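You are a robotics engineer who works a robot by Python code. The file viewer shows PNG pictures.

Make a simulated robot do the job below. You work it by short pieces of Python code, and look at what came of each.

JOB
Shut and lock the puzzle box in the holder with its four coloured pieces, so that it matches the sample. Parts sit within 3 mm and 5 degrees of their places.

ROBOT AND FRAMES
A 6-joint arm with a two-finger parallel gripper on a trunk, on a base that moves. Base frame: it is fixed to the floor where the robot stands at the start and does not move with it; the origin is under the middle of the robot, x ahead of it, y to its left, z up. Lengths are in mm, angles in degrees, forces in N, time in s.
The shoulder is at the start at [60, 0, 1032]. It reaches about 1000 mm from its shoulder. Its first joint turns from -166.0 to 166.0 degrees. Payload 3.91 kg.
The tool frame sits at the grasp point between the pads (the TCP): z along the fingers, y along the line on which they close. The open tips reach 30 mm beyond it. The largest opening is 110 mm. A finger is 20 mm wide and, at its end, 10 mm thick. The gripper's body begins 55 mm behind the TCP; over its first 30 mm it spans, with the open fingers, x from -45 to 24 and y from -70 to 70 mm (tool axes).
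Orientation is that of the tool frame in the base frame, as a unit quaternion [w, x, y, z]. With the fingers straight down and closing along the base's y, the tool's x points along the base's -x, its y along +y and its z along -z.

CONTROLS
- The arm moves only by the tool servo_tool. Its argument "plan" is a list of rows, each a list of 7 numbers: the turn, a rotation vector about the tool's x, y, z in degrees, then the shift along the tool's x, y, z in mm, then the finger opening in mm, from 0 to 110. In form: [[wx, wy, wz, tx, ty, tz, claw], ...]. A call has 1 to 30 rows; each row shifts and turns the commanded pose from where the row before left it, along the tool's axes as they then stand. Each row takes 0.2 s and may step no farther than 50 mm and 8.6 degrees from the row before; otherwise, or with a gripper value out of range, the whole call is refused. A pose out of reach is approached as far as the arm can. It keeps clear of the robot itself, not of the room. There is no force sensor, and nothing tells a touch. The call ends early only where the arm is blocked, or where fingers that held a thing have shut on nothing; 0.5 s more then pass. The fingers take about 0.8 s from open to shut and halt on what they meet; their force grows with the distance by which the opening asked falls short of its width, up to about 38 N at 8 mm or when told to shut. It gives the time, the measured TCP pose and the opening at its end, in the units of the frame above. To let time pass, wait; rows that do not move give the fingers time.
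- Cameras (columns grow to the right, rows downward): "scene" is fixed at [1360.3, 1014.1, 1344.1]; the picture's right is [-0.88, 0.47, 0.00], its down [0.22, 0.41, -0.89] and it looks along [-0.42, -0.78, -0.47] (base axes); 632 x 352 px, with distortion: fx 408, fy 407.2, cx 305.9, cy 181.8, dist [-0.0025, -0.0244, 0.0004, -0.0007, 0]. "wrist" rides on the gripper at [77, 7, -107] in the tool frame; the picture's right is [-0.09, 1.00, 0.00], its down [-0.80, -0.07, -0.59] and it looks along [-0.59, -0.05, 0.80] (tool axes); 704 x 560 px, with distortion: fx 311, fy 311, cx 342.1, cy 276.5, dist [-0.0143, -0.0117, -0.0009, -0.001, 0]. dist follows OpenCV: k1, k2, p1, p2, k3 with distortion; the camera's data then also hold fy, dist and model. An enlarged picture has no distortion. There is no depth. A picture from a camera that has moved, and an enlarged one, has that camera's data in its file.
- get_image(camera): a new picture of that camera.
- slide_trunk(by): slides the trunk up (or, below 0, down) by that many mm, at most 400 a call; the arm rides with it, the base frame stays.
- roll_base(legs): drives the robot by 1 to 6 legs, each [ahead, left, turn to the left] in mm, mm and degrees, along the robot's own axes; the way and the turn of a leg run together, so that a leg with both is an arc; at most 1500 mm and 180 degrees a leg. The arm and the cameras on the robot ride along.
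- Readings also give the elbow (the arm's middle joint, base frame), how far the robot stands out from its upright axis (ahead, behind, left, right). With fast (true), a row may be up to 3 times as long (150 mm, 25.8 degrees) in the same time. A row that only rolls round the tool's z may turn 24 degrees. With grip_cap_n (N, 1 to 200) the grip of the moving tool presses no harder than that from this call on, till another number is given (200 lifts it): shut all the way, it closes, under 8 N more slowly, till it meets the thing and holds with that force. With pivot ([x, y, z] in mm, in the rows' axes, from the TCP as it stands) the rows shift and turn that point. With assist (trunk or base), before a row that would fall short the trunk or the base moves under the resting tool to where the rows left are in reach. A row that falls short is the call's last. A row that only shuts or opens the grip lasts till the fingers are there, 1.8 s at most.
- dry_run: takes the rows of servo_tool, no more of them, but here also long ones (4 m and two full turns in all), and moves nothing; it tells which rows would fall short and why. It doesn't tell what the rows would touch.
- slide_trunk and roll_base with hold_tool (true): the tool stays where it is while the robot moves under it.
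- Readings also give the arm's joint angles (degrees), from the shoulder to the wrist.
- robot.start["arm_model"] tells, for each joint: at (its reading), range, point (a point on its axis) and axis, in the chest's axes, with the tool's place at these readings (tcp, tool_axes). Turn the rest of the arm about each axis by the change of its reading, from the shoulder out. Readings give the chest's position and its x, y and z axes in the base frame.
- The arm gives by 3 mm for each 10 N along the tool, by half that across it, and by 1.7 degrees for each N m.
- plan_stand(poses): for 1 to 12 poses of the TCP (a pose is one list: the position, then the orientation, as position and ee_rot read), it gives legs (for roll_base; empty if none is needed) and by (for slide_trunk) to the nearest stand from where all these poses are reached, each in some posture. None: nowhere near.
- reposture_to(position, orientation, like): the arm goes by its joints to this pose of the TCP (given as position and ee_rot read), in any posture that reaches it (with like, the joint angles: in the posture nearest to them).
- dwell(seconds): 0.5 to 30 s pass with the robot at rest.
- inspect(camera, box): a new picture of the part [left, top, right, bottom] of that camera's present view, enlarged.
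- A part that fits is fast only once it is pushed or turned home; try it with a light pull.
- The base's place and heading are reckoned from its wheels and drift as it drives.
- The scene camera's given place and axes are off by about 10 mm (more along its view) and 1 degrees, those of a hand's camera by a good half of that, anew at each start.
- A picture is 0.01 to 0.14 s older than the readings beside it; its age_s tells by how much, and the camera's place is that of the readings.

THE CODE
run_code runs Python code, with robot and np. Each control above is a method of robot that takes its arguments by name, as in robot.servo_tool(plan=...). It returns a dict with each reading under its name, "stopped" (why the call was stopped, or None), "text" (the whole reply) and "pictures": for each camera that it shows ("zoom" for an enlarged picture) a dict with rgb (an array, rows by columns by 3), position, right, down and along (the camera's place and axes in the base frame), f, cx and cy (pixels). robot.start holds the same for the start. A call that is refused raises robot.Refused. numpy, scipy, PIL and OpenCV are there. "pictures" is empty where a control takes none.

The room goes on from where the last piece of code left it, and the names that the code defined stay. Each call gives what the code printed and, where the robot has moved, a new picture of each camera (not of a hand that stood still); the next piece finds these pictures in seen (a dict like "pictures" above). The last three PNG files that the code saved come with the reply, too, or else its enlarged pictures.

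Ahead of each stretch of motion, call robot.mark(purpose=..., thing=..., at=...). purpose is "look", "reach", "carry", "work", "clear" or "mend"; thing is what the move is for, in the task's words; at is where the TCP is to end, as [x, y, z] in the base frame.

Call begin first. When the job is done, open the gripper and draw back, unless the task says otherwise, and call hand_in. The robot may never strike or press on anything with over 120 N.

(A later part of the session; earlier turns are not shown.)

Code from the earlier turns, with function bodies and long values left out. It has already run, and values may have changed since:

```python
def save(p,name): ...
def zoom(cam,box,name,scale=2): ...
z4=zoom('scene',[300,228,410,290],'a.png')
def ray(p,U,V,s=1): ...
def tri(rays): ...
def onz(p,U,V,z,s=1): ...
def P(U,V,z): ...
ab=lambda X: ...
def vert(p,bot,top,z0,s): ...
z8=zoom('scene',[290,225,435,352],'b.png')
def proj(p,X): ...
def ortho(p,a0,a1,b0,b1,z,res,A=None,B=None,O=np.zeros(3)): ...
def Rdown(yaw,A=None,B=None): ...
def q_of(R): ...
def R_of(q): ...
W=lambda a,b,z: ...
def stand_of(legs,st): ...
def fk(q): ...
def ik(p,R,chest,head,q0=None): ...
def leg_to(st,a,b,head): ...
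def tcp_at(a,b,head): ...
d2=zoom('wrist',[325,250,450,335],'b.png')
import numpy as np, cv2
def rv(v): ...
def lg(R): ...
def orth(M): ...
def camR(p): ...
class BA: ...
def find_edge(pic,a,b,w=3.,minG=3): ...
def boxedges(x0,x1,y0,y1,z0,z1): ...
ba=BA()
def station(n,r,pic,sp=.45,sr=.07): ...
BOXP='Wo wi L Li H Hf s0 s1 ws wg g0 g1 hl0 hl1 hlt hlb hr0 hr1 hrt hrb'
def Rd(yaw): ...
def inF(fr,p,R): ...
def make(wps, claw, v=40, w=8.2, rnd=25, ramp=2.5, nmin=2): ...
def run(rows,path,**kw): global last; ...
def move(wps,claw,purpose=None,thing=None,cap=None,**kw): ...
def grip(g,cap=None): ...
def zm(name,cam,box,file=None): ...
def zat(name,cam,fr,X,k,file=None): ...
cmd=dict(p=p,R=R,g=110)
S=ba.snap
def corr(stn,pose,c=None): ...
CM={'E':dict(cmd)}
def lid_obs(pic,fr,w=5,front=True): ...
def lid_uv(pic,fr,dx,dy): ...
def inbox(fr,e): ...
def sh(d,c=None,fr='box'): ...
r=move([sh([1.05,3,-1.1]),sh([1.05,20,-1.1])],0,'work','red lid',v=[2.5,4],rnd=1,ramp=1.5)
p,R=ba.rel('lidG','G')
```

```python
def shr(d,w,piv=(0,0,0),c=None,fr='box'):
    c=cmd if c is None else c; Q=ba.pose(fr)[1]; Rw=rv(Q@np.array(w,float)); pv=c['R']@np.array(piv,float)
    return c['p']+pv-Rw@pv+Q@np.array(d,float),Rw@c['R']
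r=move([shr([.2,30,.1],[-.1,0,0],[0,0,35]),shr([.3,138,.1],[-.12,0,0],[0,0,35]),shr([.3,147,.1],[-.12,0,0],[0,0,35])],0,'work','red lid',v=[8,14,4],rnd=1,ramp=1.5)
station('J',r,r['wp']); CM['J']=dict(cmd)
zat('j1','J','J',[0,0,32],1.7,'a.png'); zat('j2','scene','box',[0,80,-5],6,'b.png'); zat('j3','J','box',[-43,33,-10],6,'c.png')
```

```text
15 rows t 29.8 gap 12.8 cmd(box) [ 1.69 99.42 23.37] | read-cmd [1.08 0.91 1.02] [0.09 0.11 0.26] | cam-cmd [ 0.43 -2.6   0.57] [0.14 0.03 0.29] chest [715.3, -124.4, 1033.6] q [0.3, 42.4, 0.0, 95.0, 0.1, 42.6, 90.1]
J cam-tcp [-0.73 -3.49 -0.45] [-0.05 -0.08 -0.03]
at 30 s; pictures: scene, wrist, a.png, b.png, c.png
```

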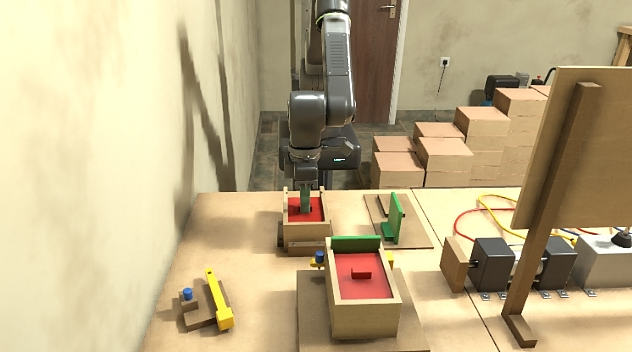

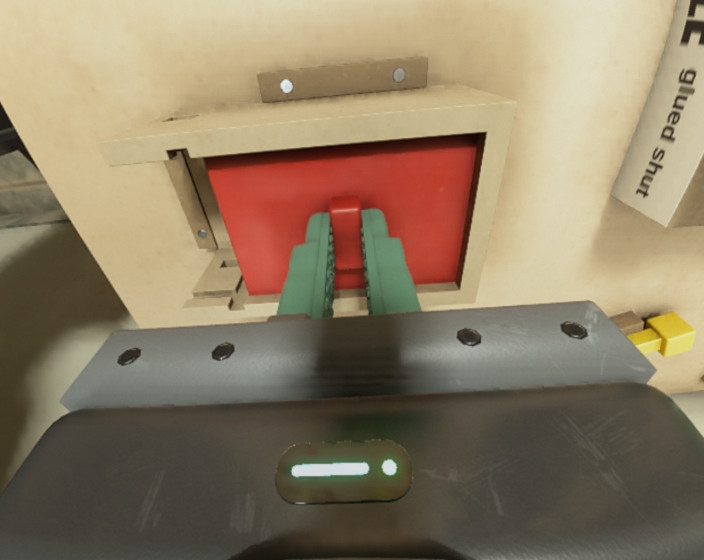

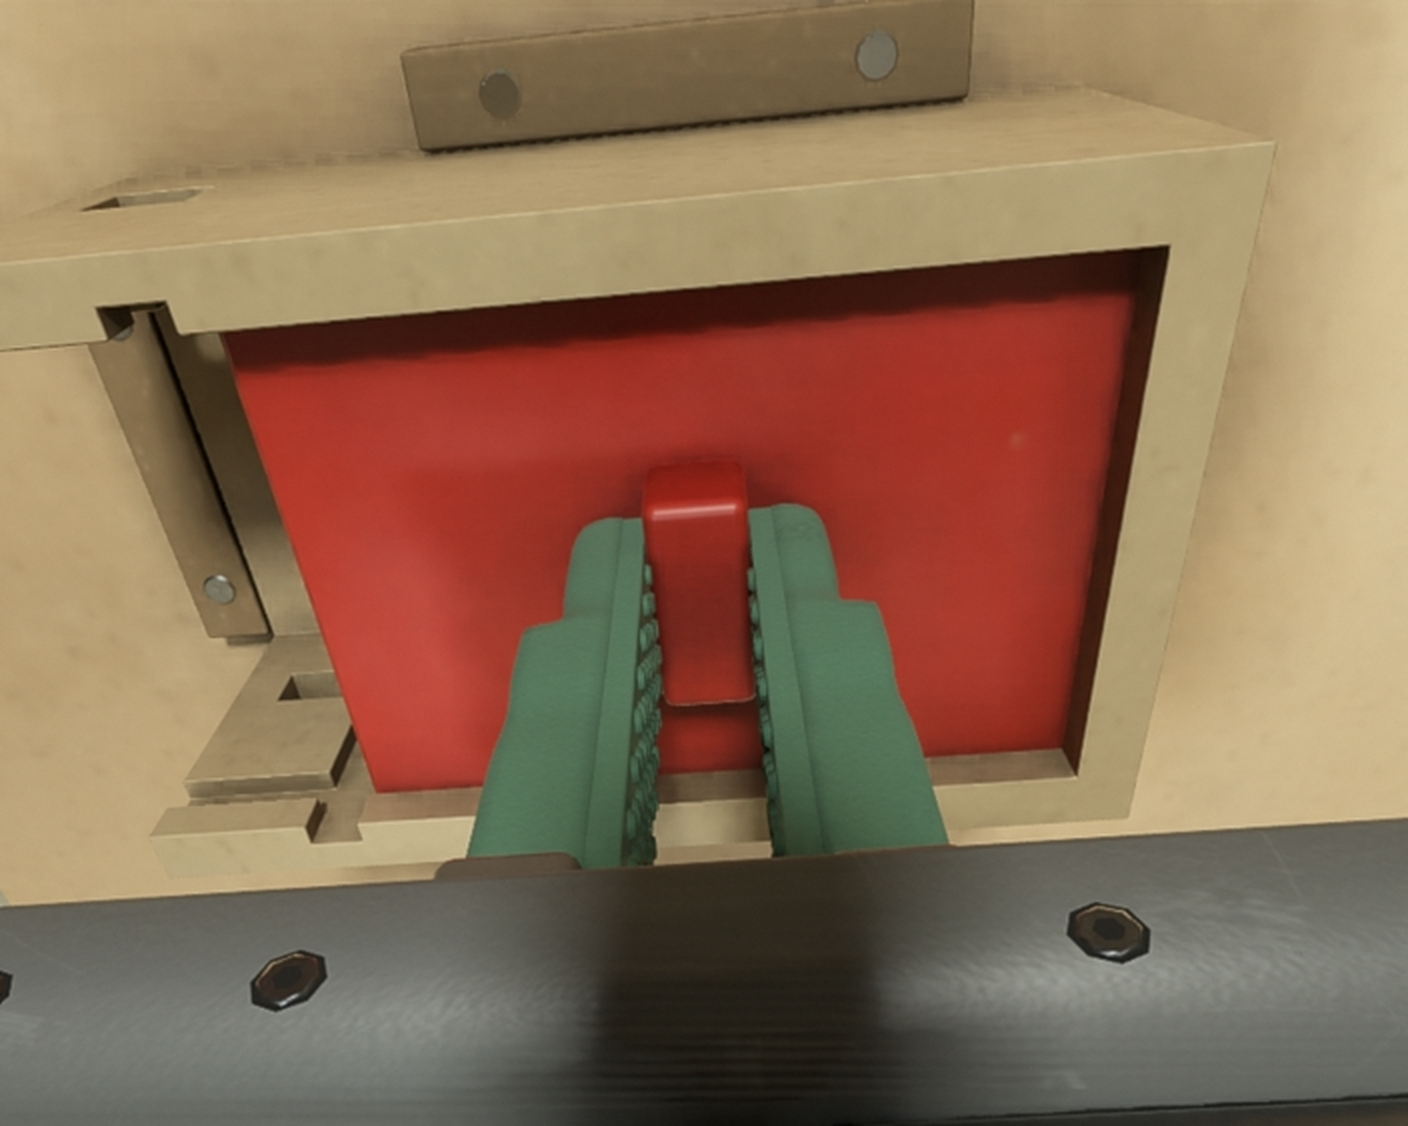

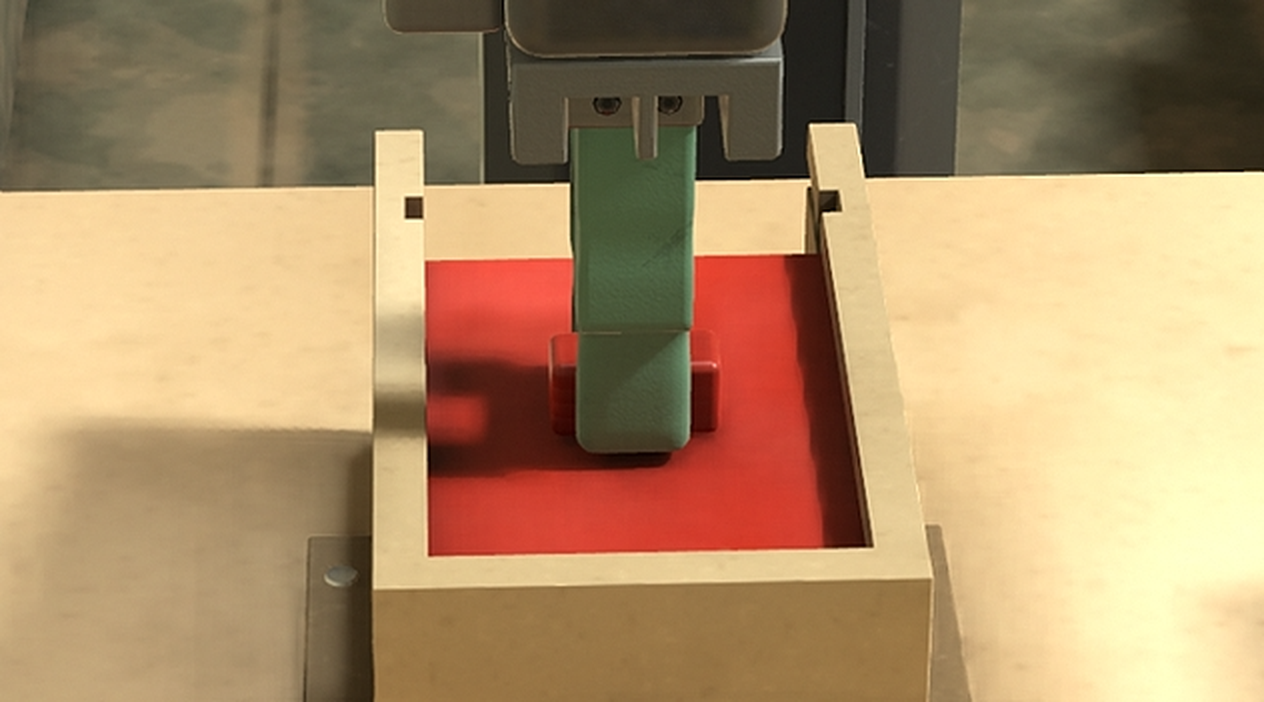

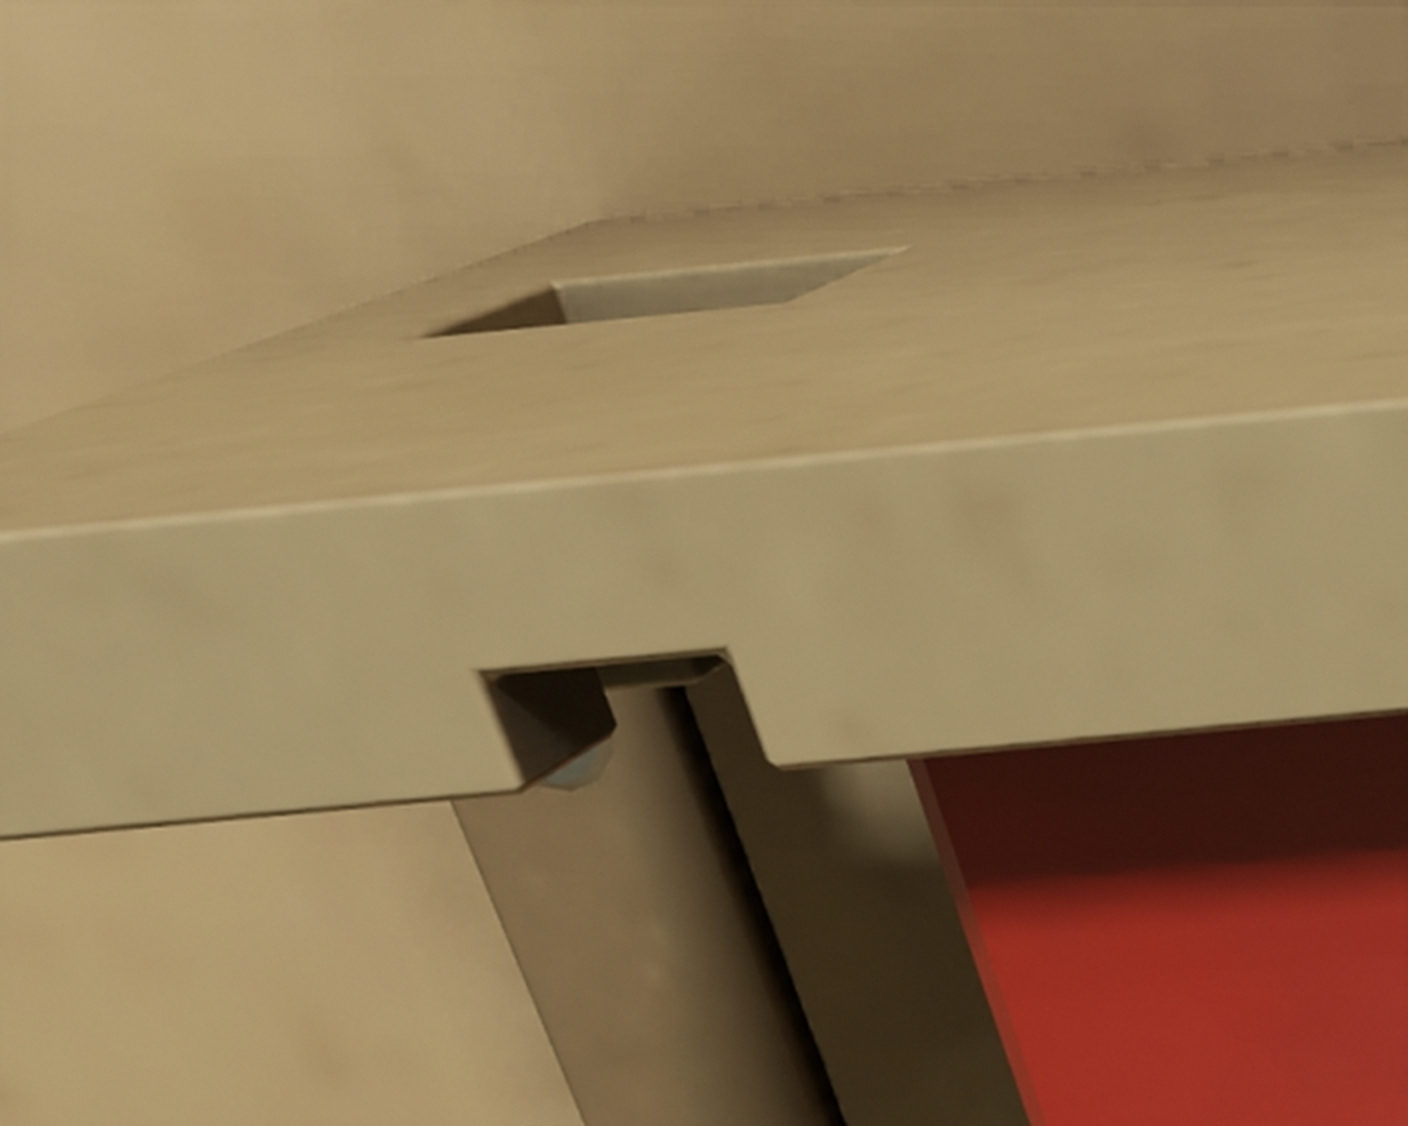

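```python
for n in 'DEFGIJ':
    for i in range(3): ba.pr[f'{n}.t{i}']=(0,.55)
ba.frame('boxJ',[0,0,0],np.eye(3),[.5,.5,.02],[.01,.01,.3],'box')
p,R=ba.rel('lidG','G'); ba.frame('lidJ',p,R,.15,.15,'J')
ba.pts(j1,'boxJ',{'(-Wo,L,0)':(1275,142),'(-wi,Li,0)':(1170,245),'(wi,Li,0)':(1077,777),'(Wo,L,0)':(1129,818),'(-ws,s0,0)':(96,306),'(-ws,s1,0)':(166,300),'(-wi,s0,0)':(108,341),'(-wi,s1,0)':(180,335),'(wi,s0,0)':(305,825),'(ws,s0,0)':(313,843),'(wi,s1,0)':(356,822),'(wi,0,0)':(151,834),'(wi,hr0,-hrb)':(292,675),'(wi,hr0,-hrt)':(276,701),'(wi,0,-g1)':(185,781),'(wi,s0,-g1)':(330,772)},sig=.7)
ba.pts(j3,'boxJ',{'(-ws,s0,0)':(477,669),'(-ws,s1,0)':(727,646),'(-wi,s0,0)':(522,793),'(-wi,s1,0)':(773,770),'(-Wo,hl0,-hlb)':(553,282),'(-Wo,hl0,-hlt)':(415,339),'(-Wo,hl1,-hlb)':(912,245),'(-Wo,hl1,-hlt)':(787,302)},sig=1.5)
ba.pts(j2,'boxJ',{'(Wo,0,0)':(375,131),'(wi,0,0)':(422,130),'(-wi,0,0)':(809,124),'(-Wo,0,0)':(855,123),'(ws,s0,0)':(404,197),'(ws,s1,0)':(404,219),'(-ws,s0,0)':(838,190),'(-ws,s1,0)':(841,212),'(Wo,L,0)':(373,590),'(-Wo,L,0)':(932,578),'(wi,Li,0)':(428,557),'(-wi,Li,0)':(874,548)},sig=.7)
S(j1,'lidJ','[(-lw,-ll-ch,-ch),(lw,-ll-ch,-ch)]',uv=[(218,333),(375,792)],w=2.5)
S(j3,'lidJ','[(-lw,-ll-ch,-ch),(lw,-ll-ch,-ch)]',uv=[(906,760),(1030,1122)],w=2.5,sig=.8)
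S(j2,'lidJ','[(-lw,-ll,0),(lw,-ll,0)]',uv=[(428,261),(570,258)],w=2.5)
S(j2,'lidJ','[(-lw,-ll,0),(lw,-ll,0)]',uv=[(698,256),(800,254)],w=2.5)
ba.solve(); ba.show(BOXP+' lw ll LT ch'); ba.showf('boxJ','box'); ba.showf('lidJ','boxJ'); ba.showf('J','box')
print('rear edge',ba.rel('lidJ','boxJ')[0][1]-ba.ev('ll+ch'),'front',ba.rel('lidJ','boxJ')[0][1]+ba.ev('ll+ch'))
# the sample
ba.frame('smp',[-25,300,60],np.eye(3),40,[.02,.02,3],'box')
ba.pts(z8,'smp',{'(Wo,0,0)':(426,67),'(Wo,L,0)':(479,441),'(-Wo,L,0)':(850,430),'(wi,Li,0)':(512,412),'(-wi,Li,0)':(805,403),'(wi,s1,0)':(469,136),'(-wi,s1,0)':(717,130)})
ba.pts(z4,'smp',{'(Wo,0,0)':(296,104),'(wi,s1,0)':(381,243),'(ws,s1,0)':(351,244),'(-wi,s1,0)':(894,232),'(-ws,s1,0)':(919,231)})
ba.pts(d2,'smp',{'(Wo,0,-H)':(411,585),'(-Wo,0,-H)':(1053,547),'(wi,0,-Hf)':(476,609),'(-wi,0,-Hf)':(998,581)},sig=1.5)
ba.solve(); ba.showf('smp','box')
print('sample knob foot',ba.hit(z4,600,585,'smp',2,-8.8),ba.hit(z4,808,579,'smp',2,-8.8),' ours',ba.hit(j2,560,435,'boxJ',2,-8.4),ba.hit(j2,714,431,'boxJ',2,-8.4))
print('gate top',ba.hit(z4,372,126,'smp',1,36),ba.hit(z4,922,115,'smp',1,36))
print('pin top',ba.hit(z4,231,281,'smp',1,16.6),'pin tip',ba.hit(z4,226,470,'smp',1,16.6),'bar tip',ba.hit(z4,123,404,'smp',1,20.5),'head',ba.hit(z4,1073,362,'smp',1,28.6),ba.hit(z4,1058,481,'smp',1,28.6))
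```

```text
rms 0.67 n 528
  out d1 box (-wi,Li,-Hf) [ 2.6 -0.9]
  out h2 lidG [(lw+ch,-ll,-ch),(lw+ch,ll,-ch)] [-3.3 -2.8]
  out j3 boxJ (-Wo,hl1,-hlb) [-3.8  1.6]
Wo=49.69±0.08, wi=40.01±0.07, L=165.36±0.29, Li=155.64±0.28, H=73.81±0.32, Hf=66.58±0.24, s0=27.30±0.07, s1=36.33±0.08, ws=43.97±0.08, wg=44.02±0.10, g0=7.59±0.13, g1=14.93±0.11, hl0=8.57±0.10, hl1=24.94±0.11, hlt=38.55±0.18, hlb=51.51±0.21, hr0=9.36±0.13, hr1=24.18±0.16, hrt=39.63±0.21, hrb=49.33±0.23, lw=42.00±0.10, ll=59.76±0.12, LT=6.18±0.24, ch=1.24±0.09
boxJ in box [ 0.12  0.61 -0.  ] ypr [0.07 0.   0.  ] delta [ 0.12  0.61 -0.    0.    0.    0.07] sd [0.12 0.19 0.02 0.01 0.01 0.06]
lidJ in boxJ [ 0.21 97.65 -8.61] ypr [ 0.04  0.03 -0.1 ] delta [ 0.   -0.04 -0.1   0.1   0.02  0.06] sd [0.15 0.1  0.13 0.13 0.13 0.11]
J in box [ 1.46 98.37 23.95] ypr [-179.72    0.01 -179.98] delta [ 0.74 -0.16 -0.    0.04 -0.06  0.04] sd [0.29 0.33 0.27 0.06 0.05 0.05]
rear edge 36.645092270191 front 158.65125279787793
rms 0.66 n 560
  out d1 box (-wi,Li,-Hf) [ 2.7 -0.9]
  out h2 lidG [(lw+ch,-ll,-ch),(lw+ch,ll,-ch)] [-3.3 -2.8]
  out j3 boxJ (-Wo,hl1,-hlb) [-3.8  1.6]
smp in box [-77.89 279.5   49.81] ypr [-0.03  0.   -0.  ] delta [-52.89 -20.5  -10.19  -0.     0.    -0.03] sd [0.26 0.5  0.3  0.02 0.02 0.12]
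sample knob foot [ 14.94 103.82  -8.8 ] [-14.98 103.66  -8.8 ]  ours [ 14.74 103.51  -8.4 ] [-14.51 103.13  -8.4 ]
gate top [41.93 36.   22.18] [-42.42  36.    22.1 ]
pin top [ 60.95  16.6  -22.48] pin tip [ 60.85  16.6  -61.63] bar tip [ 78.22  20.5  -43.94] head [-73.67  28.6  -33.02] [-73.98  28.6  -57.72]
at 30 s; pictures: none, as the robot has not moved
```

```python
r=move([sh([0,1.5,0])],0,'work','red lid',v=2,nmin=1,ramp=1)
robot.mark(purpose='clear',thing='red lid',at=sh([0,0,40])[0].round().tolist())
r=grip(36)
tp=corr('F',inF('gate0',[0,0,8.5],-90),CM['F'])
up=np.array([0,0,1.])
r=move([sh([0,0,48]),(tp[0]+up*52,tp[1]),tp],36,'reach','green gate',v=[25,38,18],rnd=[25,22])
station('K',r,r['wp'],.55); CM['K']=dict(cmd)
zat('k1','K','gate0',[0,0,-30],2.2,'a.png'); zat('k2','scene','gate0',[0,0,-25],6,'b.png'); zat('k3','K','box',[-50,25,-30],3.5,'c.png')
```

```text
1 rows t 30.2 gap 12.8 cmd(box) [  1.44 100.87  23.16] | read-cmd [ 1.07 -0.15  1.02] [0.09 0.11 0.26] | cam-cmd [ 0.46 -3.62  0.57] [0.1  0.04 0.27] chest [715.1, -124.6, 1033.6] q [0.3, 42.5, 0.0, 94.9, 0.1, 42.7, 90.1]
1 rows t 31.0 gap 36.1 cmd(box) [  1.44 100.87  23.16] | read-cmd [0.02 1.22 0.12] [0.09 0.11 0.26] | cam-cmd [-0.67 -0.12 -0.68] [0.01 0.08 0.21] chest [715.4, -124.2, 1033.6] q [0.3, 42.6, 0.0, 94.7, 0.1, 42.7, 90.1]
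17 rows t 35.5 gap 36.1 cmd(box) [-203.47  112.47   29.19] | read-cmd [-0.5   0.57  0.28] [-0.1  -0.22  0.04] | cam-cmd [-0.27 -1.47  0.17] [-0.01 -0.3   0.21] chest [713.6, -122.9, 1031.6] q [-23.7, 44.3, 0.0, 89.4, -0.1, 46.3, 26.1]
K cam-tcp [ 0.17 -2.04 -0.11] [ 0.08 -0.09 -0.17]
at 36 s; pictures: scene, wrist, a.png, b.png, c.png
```

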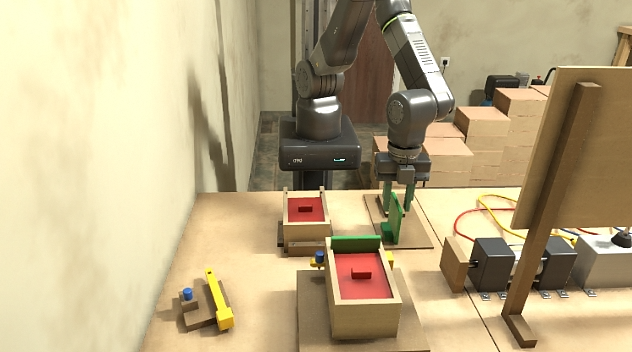

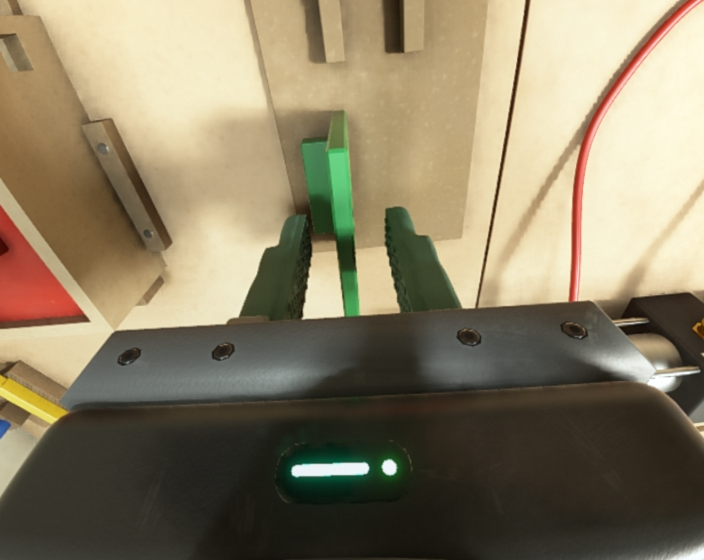

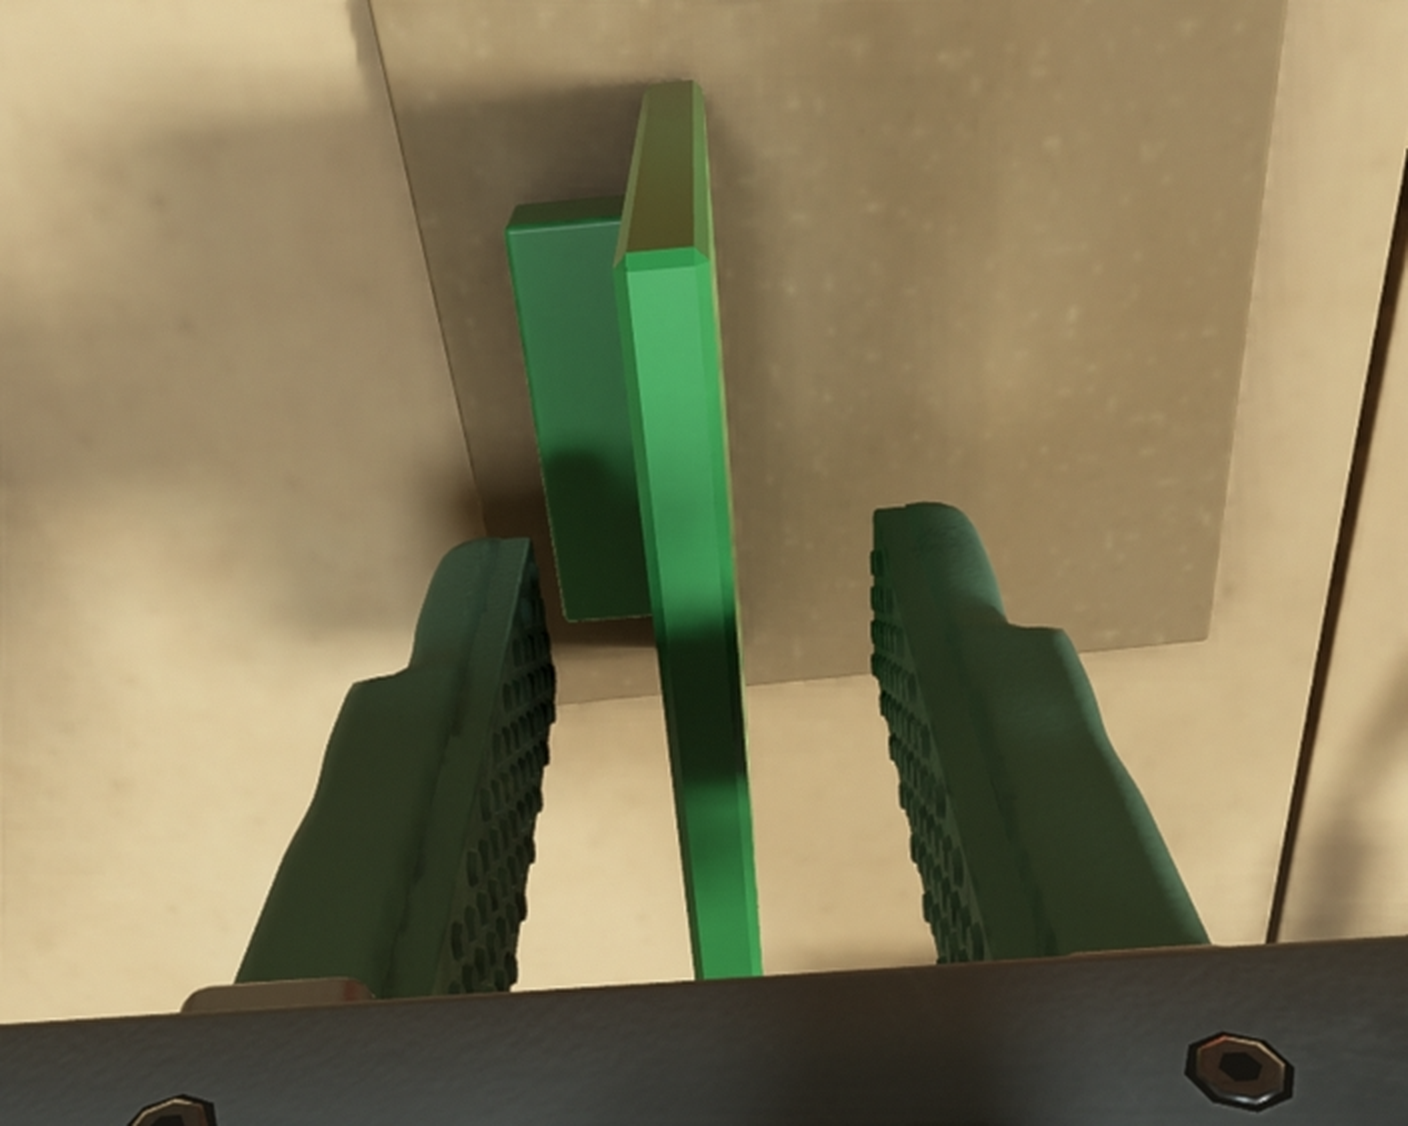

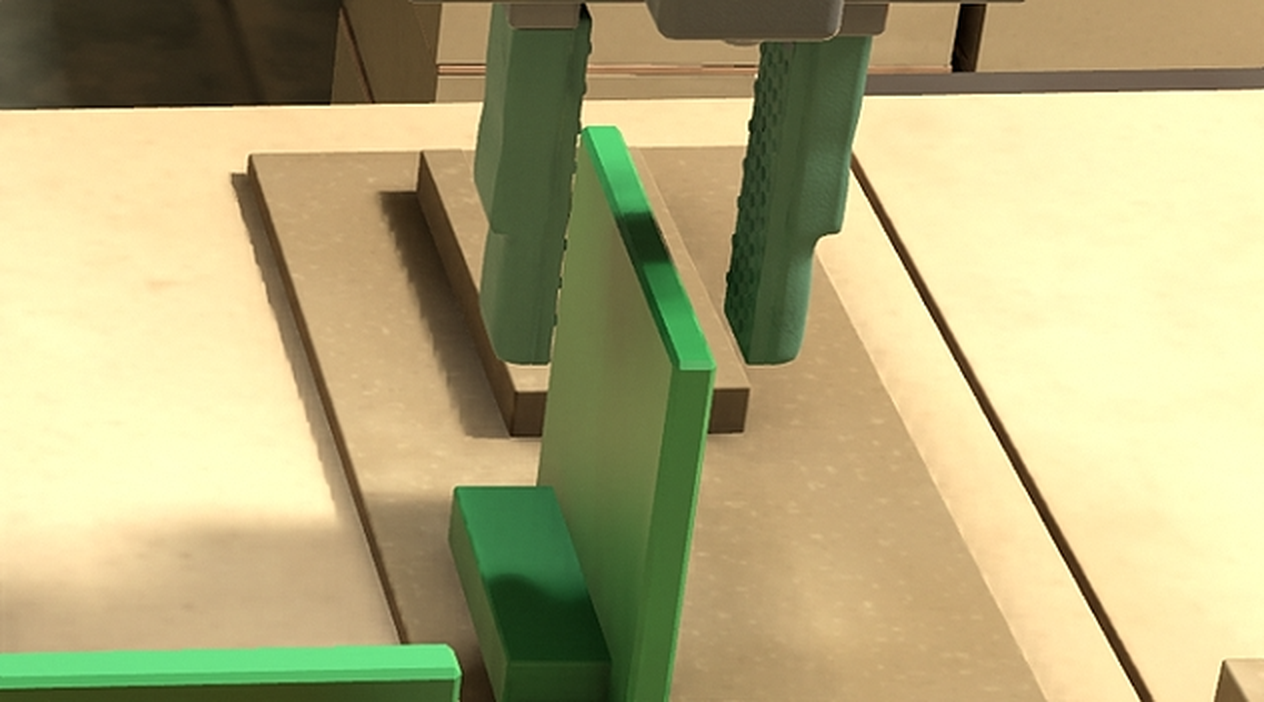

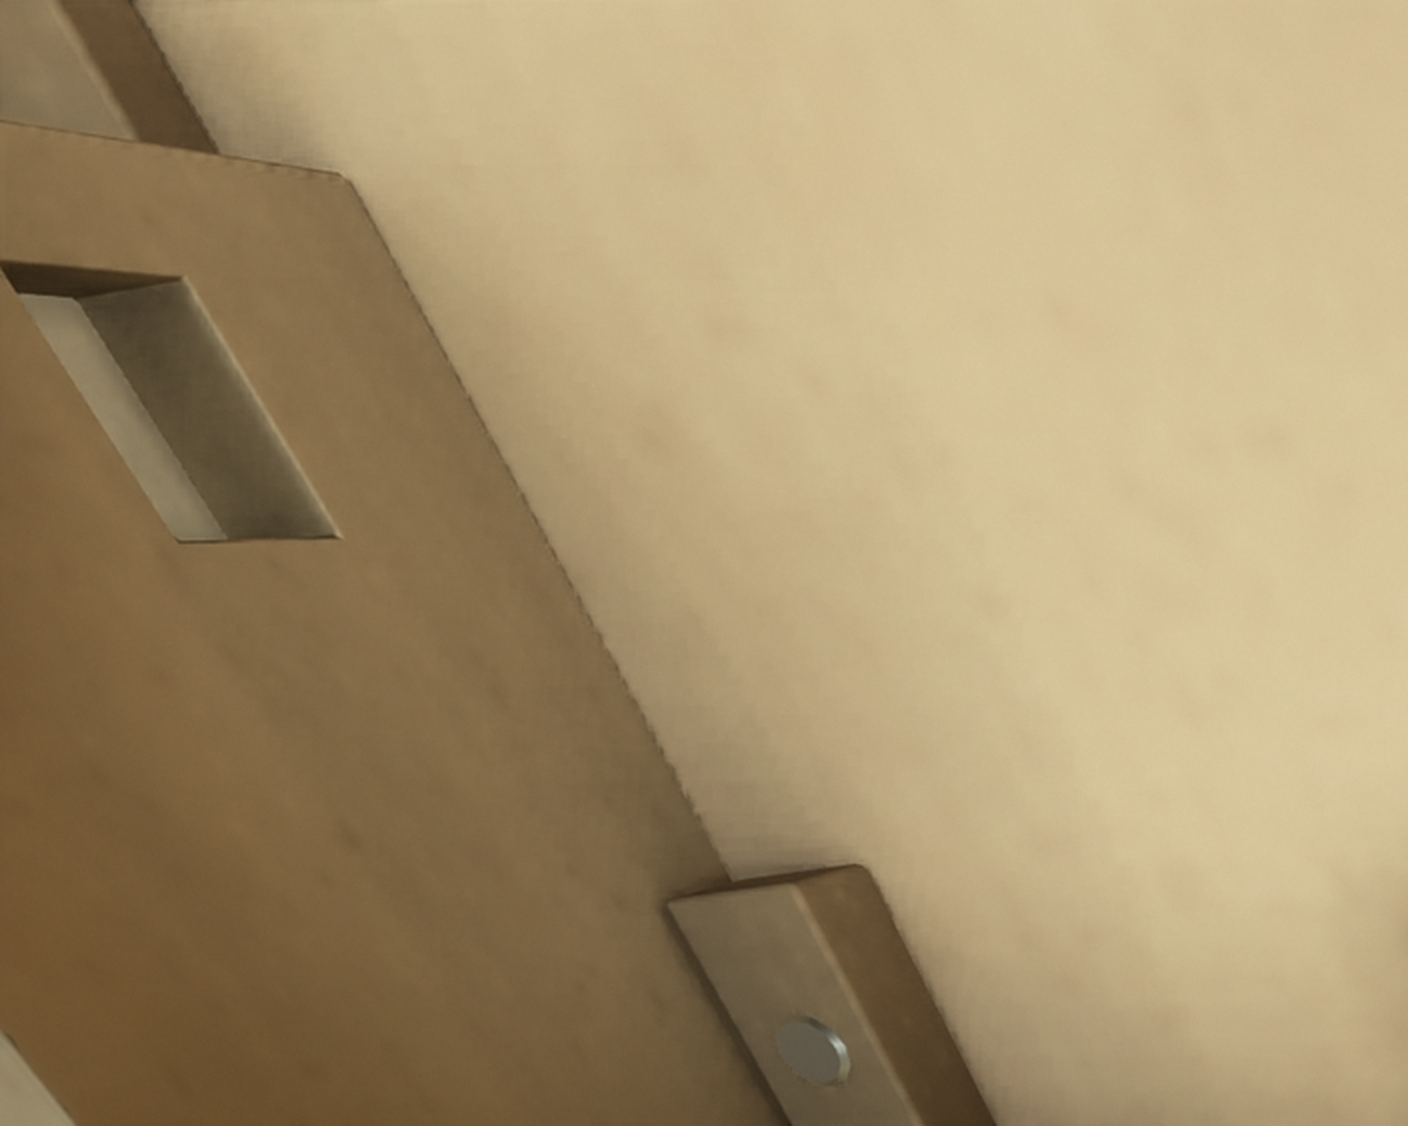

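```python
ba.frame('boxK',[0,0,0],np.eye(3),[.3,.4,.02],[.01,.01,.15],'boxJ')
ba.pts(k1,'gate0',{'(gt-ch,-gw+ch,0)':(627,271),'(-gt+ch,-gw+ch,0)':(696,266),'(gt-ch,-gw,-ch)':(626,252),'(-gt+ch,-gw,-ch)':(694,248),'(gt,-gw+ch,-ch)':(613,267),'(-gt,-gw+ch,-ch)':(710,261),'(gt-ch,-gw,ch-gh)':(652,84),'(-gt+ch,-gw,ch-gh)':(693,81)},sig=.7)
ba.pts(k1,'gate0',{'(fo,-fy,fh-gh)':(505,231),'(fo,fy,fh-gh)':(565,623),'(fo,-fy,-gh)':(514,205)},sig=1.2)
S(k1,'gate0','[(gt,-gw,-ch),(gt,gw,-ch)]',uv=[(661,695),(696,980)],w=2.5)
S(k1,'tray','[(-tw,-tl,0),(-tw,tl,0)]',uv=[(1286,0),(1208,639)],sig=.8)
S(k1,'tray','[(tw,-tl,0),(tw,tl,0)]',uv=[(370,0),(485,530)],sig=.8)
ba.pts(k1,'tray',{'(-tw,tl,0)':(1208,639)})
ba.par('gK',18.05,.12); ba.pts(k1,'K',{'(fw,-gK-po,ft)':(531,538),'(fw,gK+po,ft)':(874,509)},sig=1)
ba.pts(k2,'K',{'(-fw,gK+po,ft)':(748,365)},sig=1)
ba.pts(k2,'gate0',{'(gt-ch,-gw+ch,0)':(588,127),'(-gt+ch,-gw+ch,0)':(616,126),'(gt-ch,gw-ch,0)':(681,361),'(-gt+ch,gw-ch,0)':(711,360)})
ba.pts(k3,'boxK',{'(-Wo,0,-H)':(346,175),'(-Wo,hl0,-hlb)':(186,276),'(-Wo,hl1,-hlb)':(343,538),'(-Wo,hl1,-hlt)':(177,543),'(-wi,hl0,-hlb)':(76,299)},sig=1.2)
ba.solve(); ba.show(BOXP+' gw gt gh ch fo fh'); ba.showf('boxK','box'); ba.showf('K','gate0'); ba.showf('he')
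zm('k4','K',[0,340,130,445],'a.png'); zat('k5','scene','box',[0,80,-5],6,'b.png'); zm('k6','K',[0,200,190,350],'c.png')
```

```text
rms 0.74 n 614
  out d1 box (-wi,Li,-Hf) [ 2.7 -0.9]
  out wB1 box (-Wo,hl0,-hlb) [-2.1 -2.8]
  out h3 box (wi,s0,-g1) [ 2.5 -0.5]
  out h3 box (-Wo,hl1,-hlt) [ 2.9 -1. ]
  out h3 box (-Wo,hl0,-hlb) [-2.6  0.2]
  out h2 lidG [(lw+ch,-ll,-ch),(lw+ch,ll,-ch)] [-3.3 -2.8]
  out k3 boxK (-Wo,hl1,-hlt) [ 7.8 -1.1]
Wo=49.68±0.07, wi=40.00±0.06, L=165.36±0.27, Li=155.62±0.25, H=73.93±0.24, Hf=66.62±0.23, s0=27.30±0.07, s1=36.33±0.08, ws=43.96±0.07, wg=44.01±0.10, g0=7.59±0.13, g1=14.93±0.11, hl0=8.45±0.09, hl1=25.11±0.09, hlt=38.43±0.18, hlb=51.83±0.18, hr0=9.34±0.13, hr1=24.16±0.16, hrt=39.62±0.21, hrb=49.33±0.22, gw=43.23±0.12, gt=4.00±0.05, gh=89.86±0.23, ch=1.21±0.05, fo=23.78±0.19, fh=13.87±0.41
boxK in box [-0.14  0.58 -0.  ] ypr [ 0.07  0.   -0.  ] delta [-0.24 -0.03 -0.   -0.    0.   -0.  ] sd [0.25 0.27 0.02 0.01 0.01 0.14]
K in gate0 [-0.76  0.22  7.75] ypr [ -89.86   -0.05 -179.96] delta [ 0.04  0.17  0.66  0.05  0.01 -0.02] sd [0.3  0.29 0.3  0.05 0.06 0.06]
he in None [  71.52    4.37 -107.15] ypr [ 95.18  -0.21 -36.15] delta [-2.4   4.69  3.78  0.31 -0.19  0.01] sd [0.15 0.16 0.25 0.04 0.05 0.04]
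at 36 s; pictures: a.png, b.png, c.png
```

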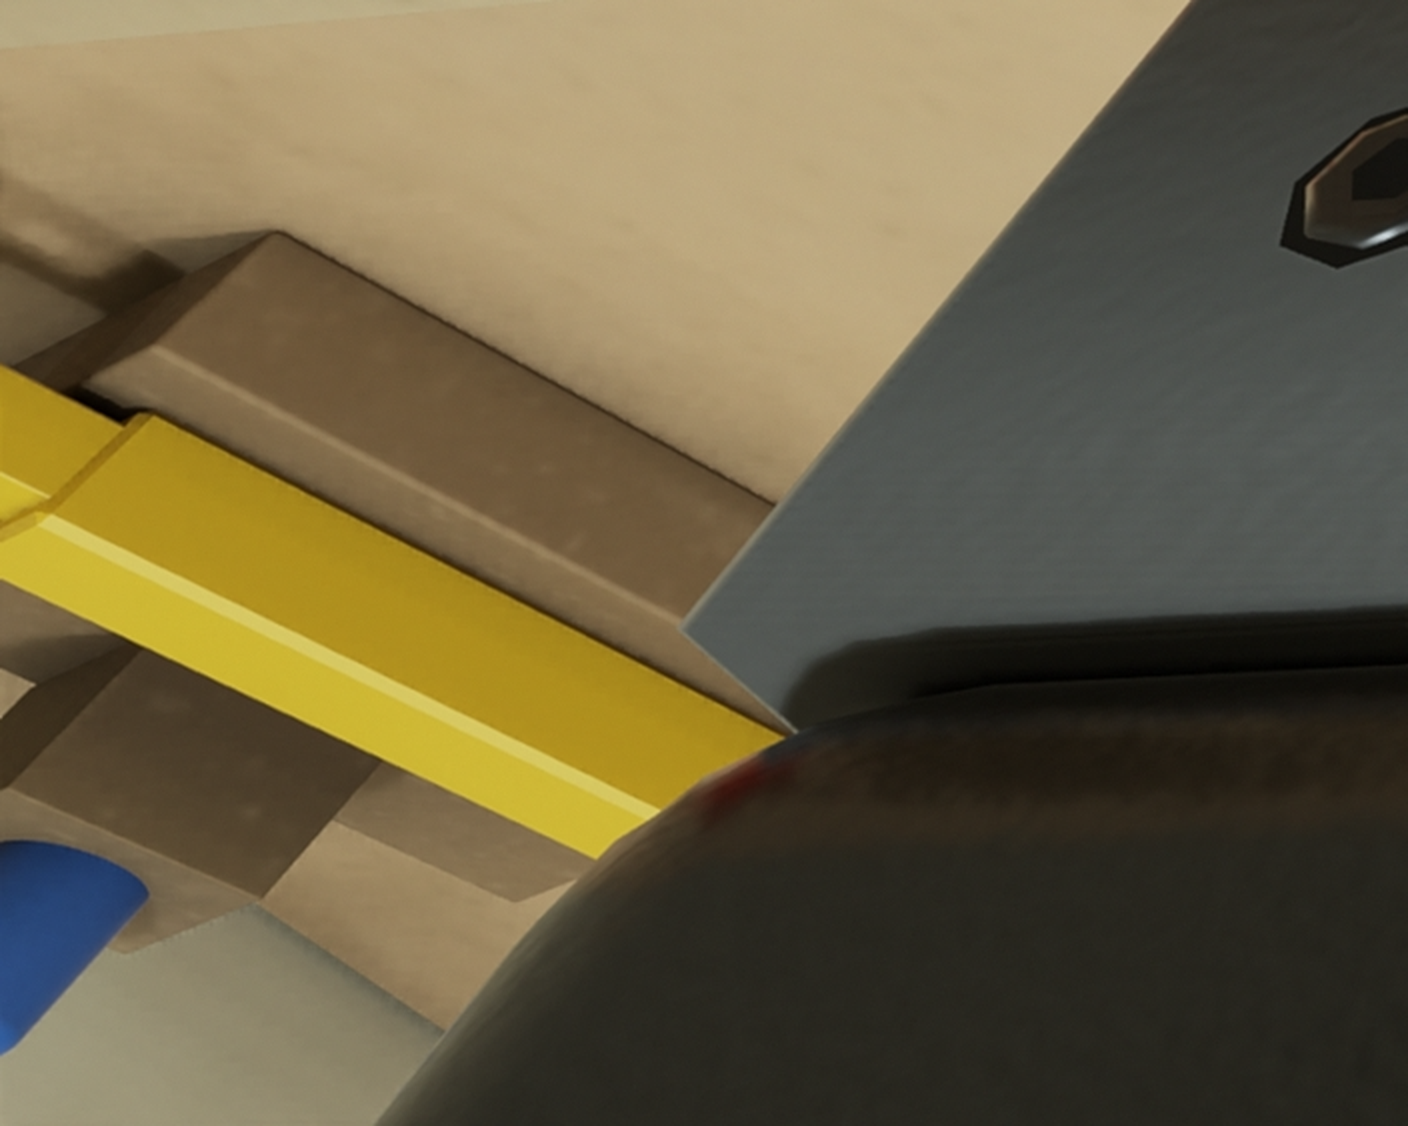

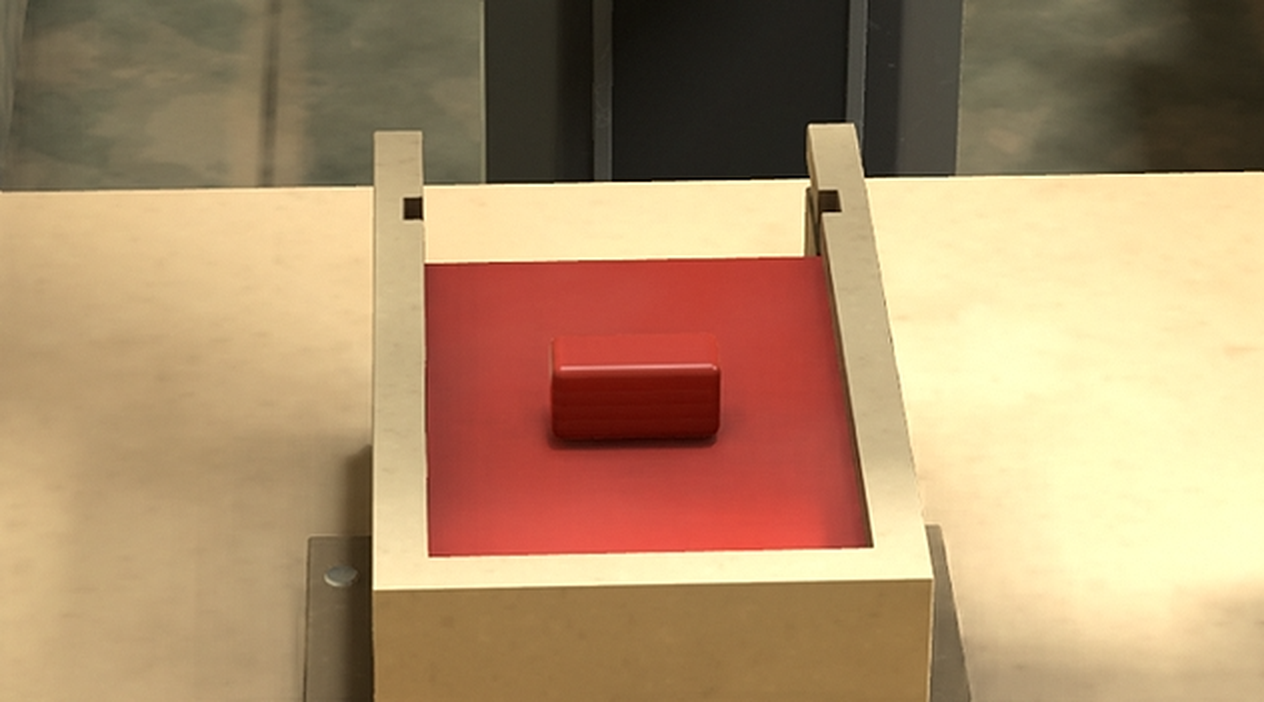

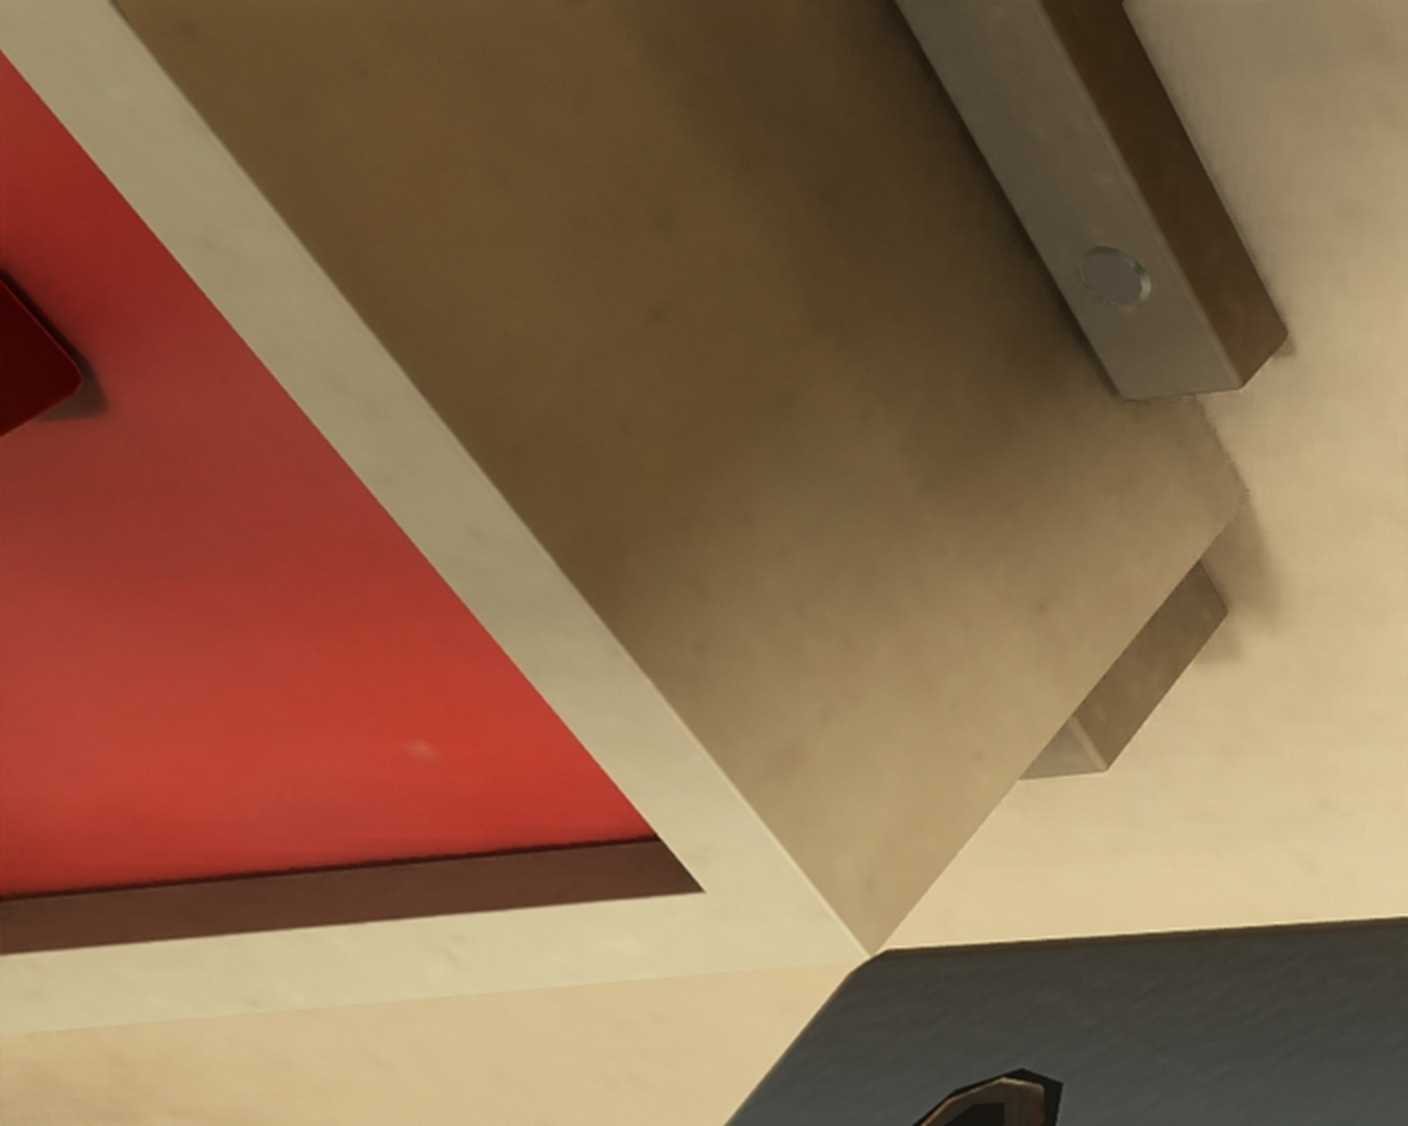

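```python
ba.obs=[o for o in ba.obs if not('hl' in o.get('e','') and o['pic']['name'] in('h3','j3','wB1'))]
ba.obs=[o for o in ba.obs if not(o.get('pic') is h2 and o['e'].startswith('[(lw+ch'))]
ba.pts(k6,'boxK',{'(-wi,Li,0)':(707,892),'(-Wo,L,0)':(871,958)})
ba.pts(k5,'boxK',{'(Wo,0,0)':(374,132),'(wi,0,0)':(421,131),'(-wi,0,0)':(808,124),'(-Wo,0,0)':(854,123),'(ws,s0,0)':(403,198),'(ws,s1,0)':(403,220),'(-ws,s0,0)':(838,190),'(-ws,s1,0)':(841,212),'(Wo,L,0)':(373,591),'(-Wo,L,0)':(932,579),'(wi,Li,0)':(428,557),'(-wi,Li,0)':(874,548)},sig=.7)
robot.mark(purpose='reach',thing='green gate',at=cmd['p'].round().tolist())
r=grip(0)
tp=corr('I',inF('boxK',[0,31.8,103],180),CM['I'])
mid=inF('boxK',[-110,55,116],-150)
r=move([sh([0,0,55]),mid,(tp[0]+up*8,tp[1]),tp],0,'carry','green gate',v=[25,36,34,8],rnd=[35,50,7])
station('M',r,r['wp'],.55); CM['M']=dict(cmd)
zat('m1','M','boxK',[0,31,0],3.6,'a.png'); zat('m2','scene','boxK',[0,31,35],5,'b.png'); zat('m3','M','M',[0,0,35],2.2,'c.png')
```

```text
1 rows t 36.3 gap 7.0 cmd(box) [-203.51  112.44   29.12] | read-cmd [ 1.27  1.72 -0.72] [-0.17  0.1   0.04] | cam-cmd [0.04 0.05 0.48] [-0.03  0.12  0.05] chest [713.6, -122.9, 1031.6] q [-23.5, 44.3, 0.0, 89.2, 0.5, 46.4, 25.6]
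16 rows t 40.4 gap 7.0 cmd(box) [ -0.32  33.34 102.16] | read-cmd [ 0.05 -1.42  0.87] [-0.06 -0.04  0.09] | cam-cmd [-0.93 -1.4   0.61] [ 0.03 -0.04  0.15] chest [715.9, -123.6, 1031.7] q [-0.1, 27.6, 0.0, 103.2, -0.1, 49.4, 90.9]
M cam-tcp [-0.98  0.05 -0.25] [-0.09 -0.   -0.06]
at 40 s; pictures: scene, wrist, a.png, b.png, c.png
```

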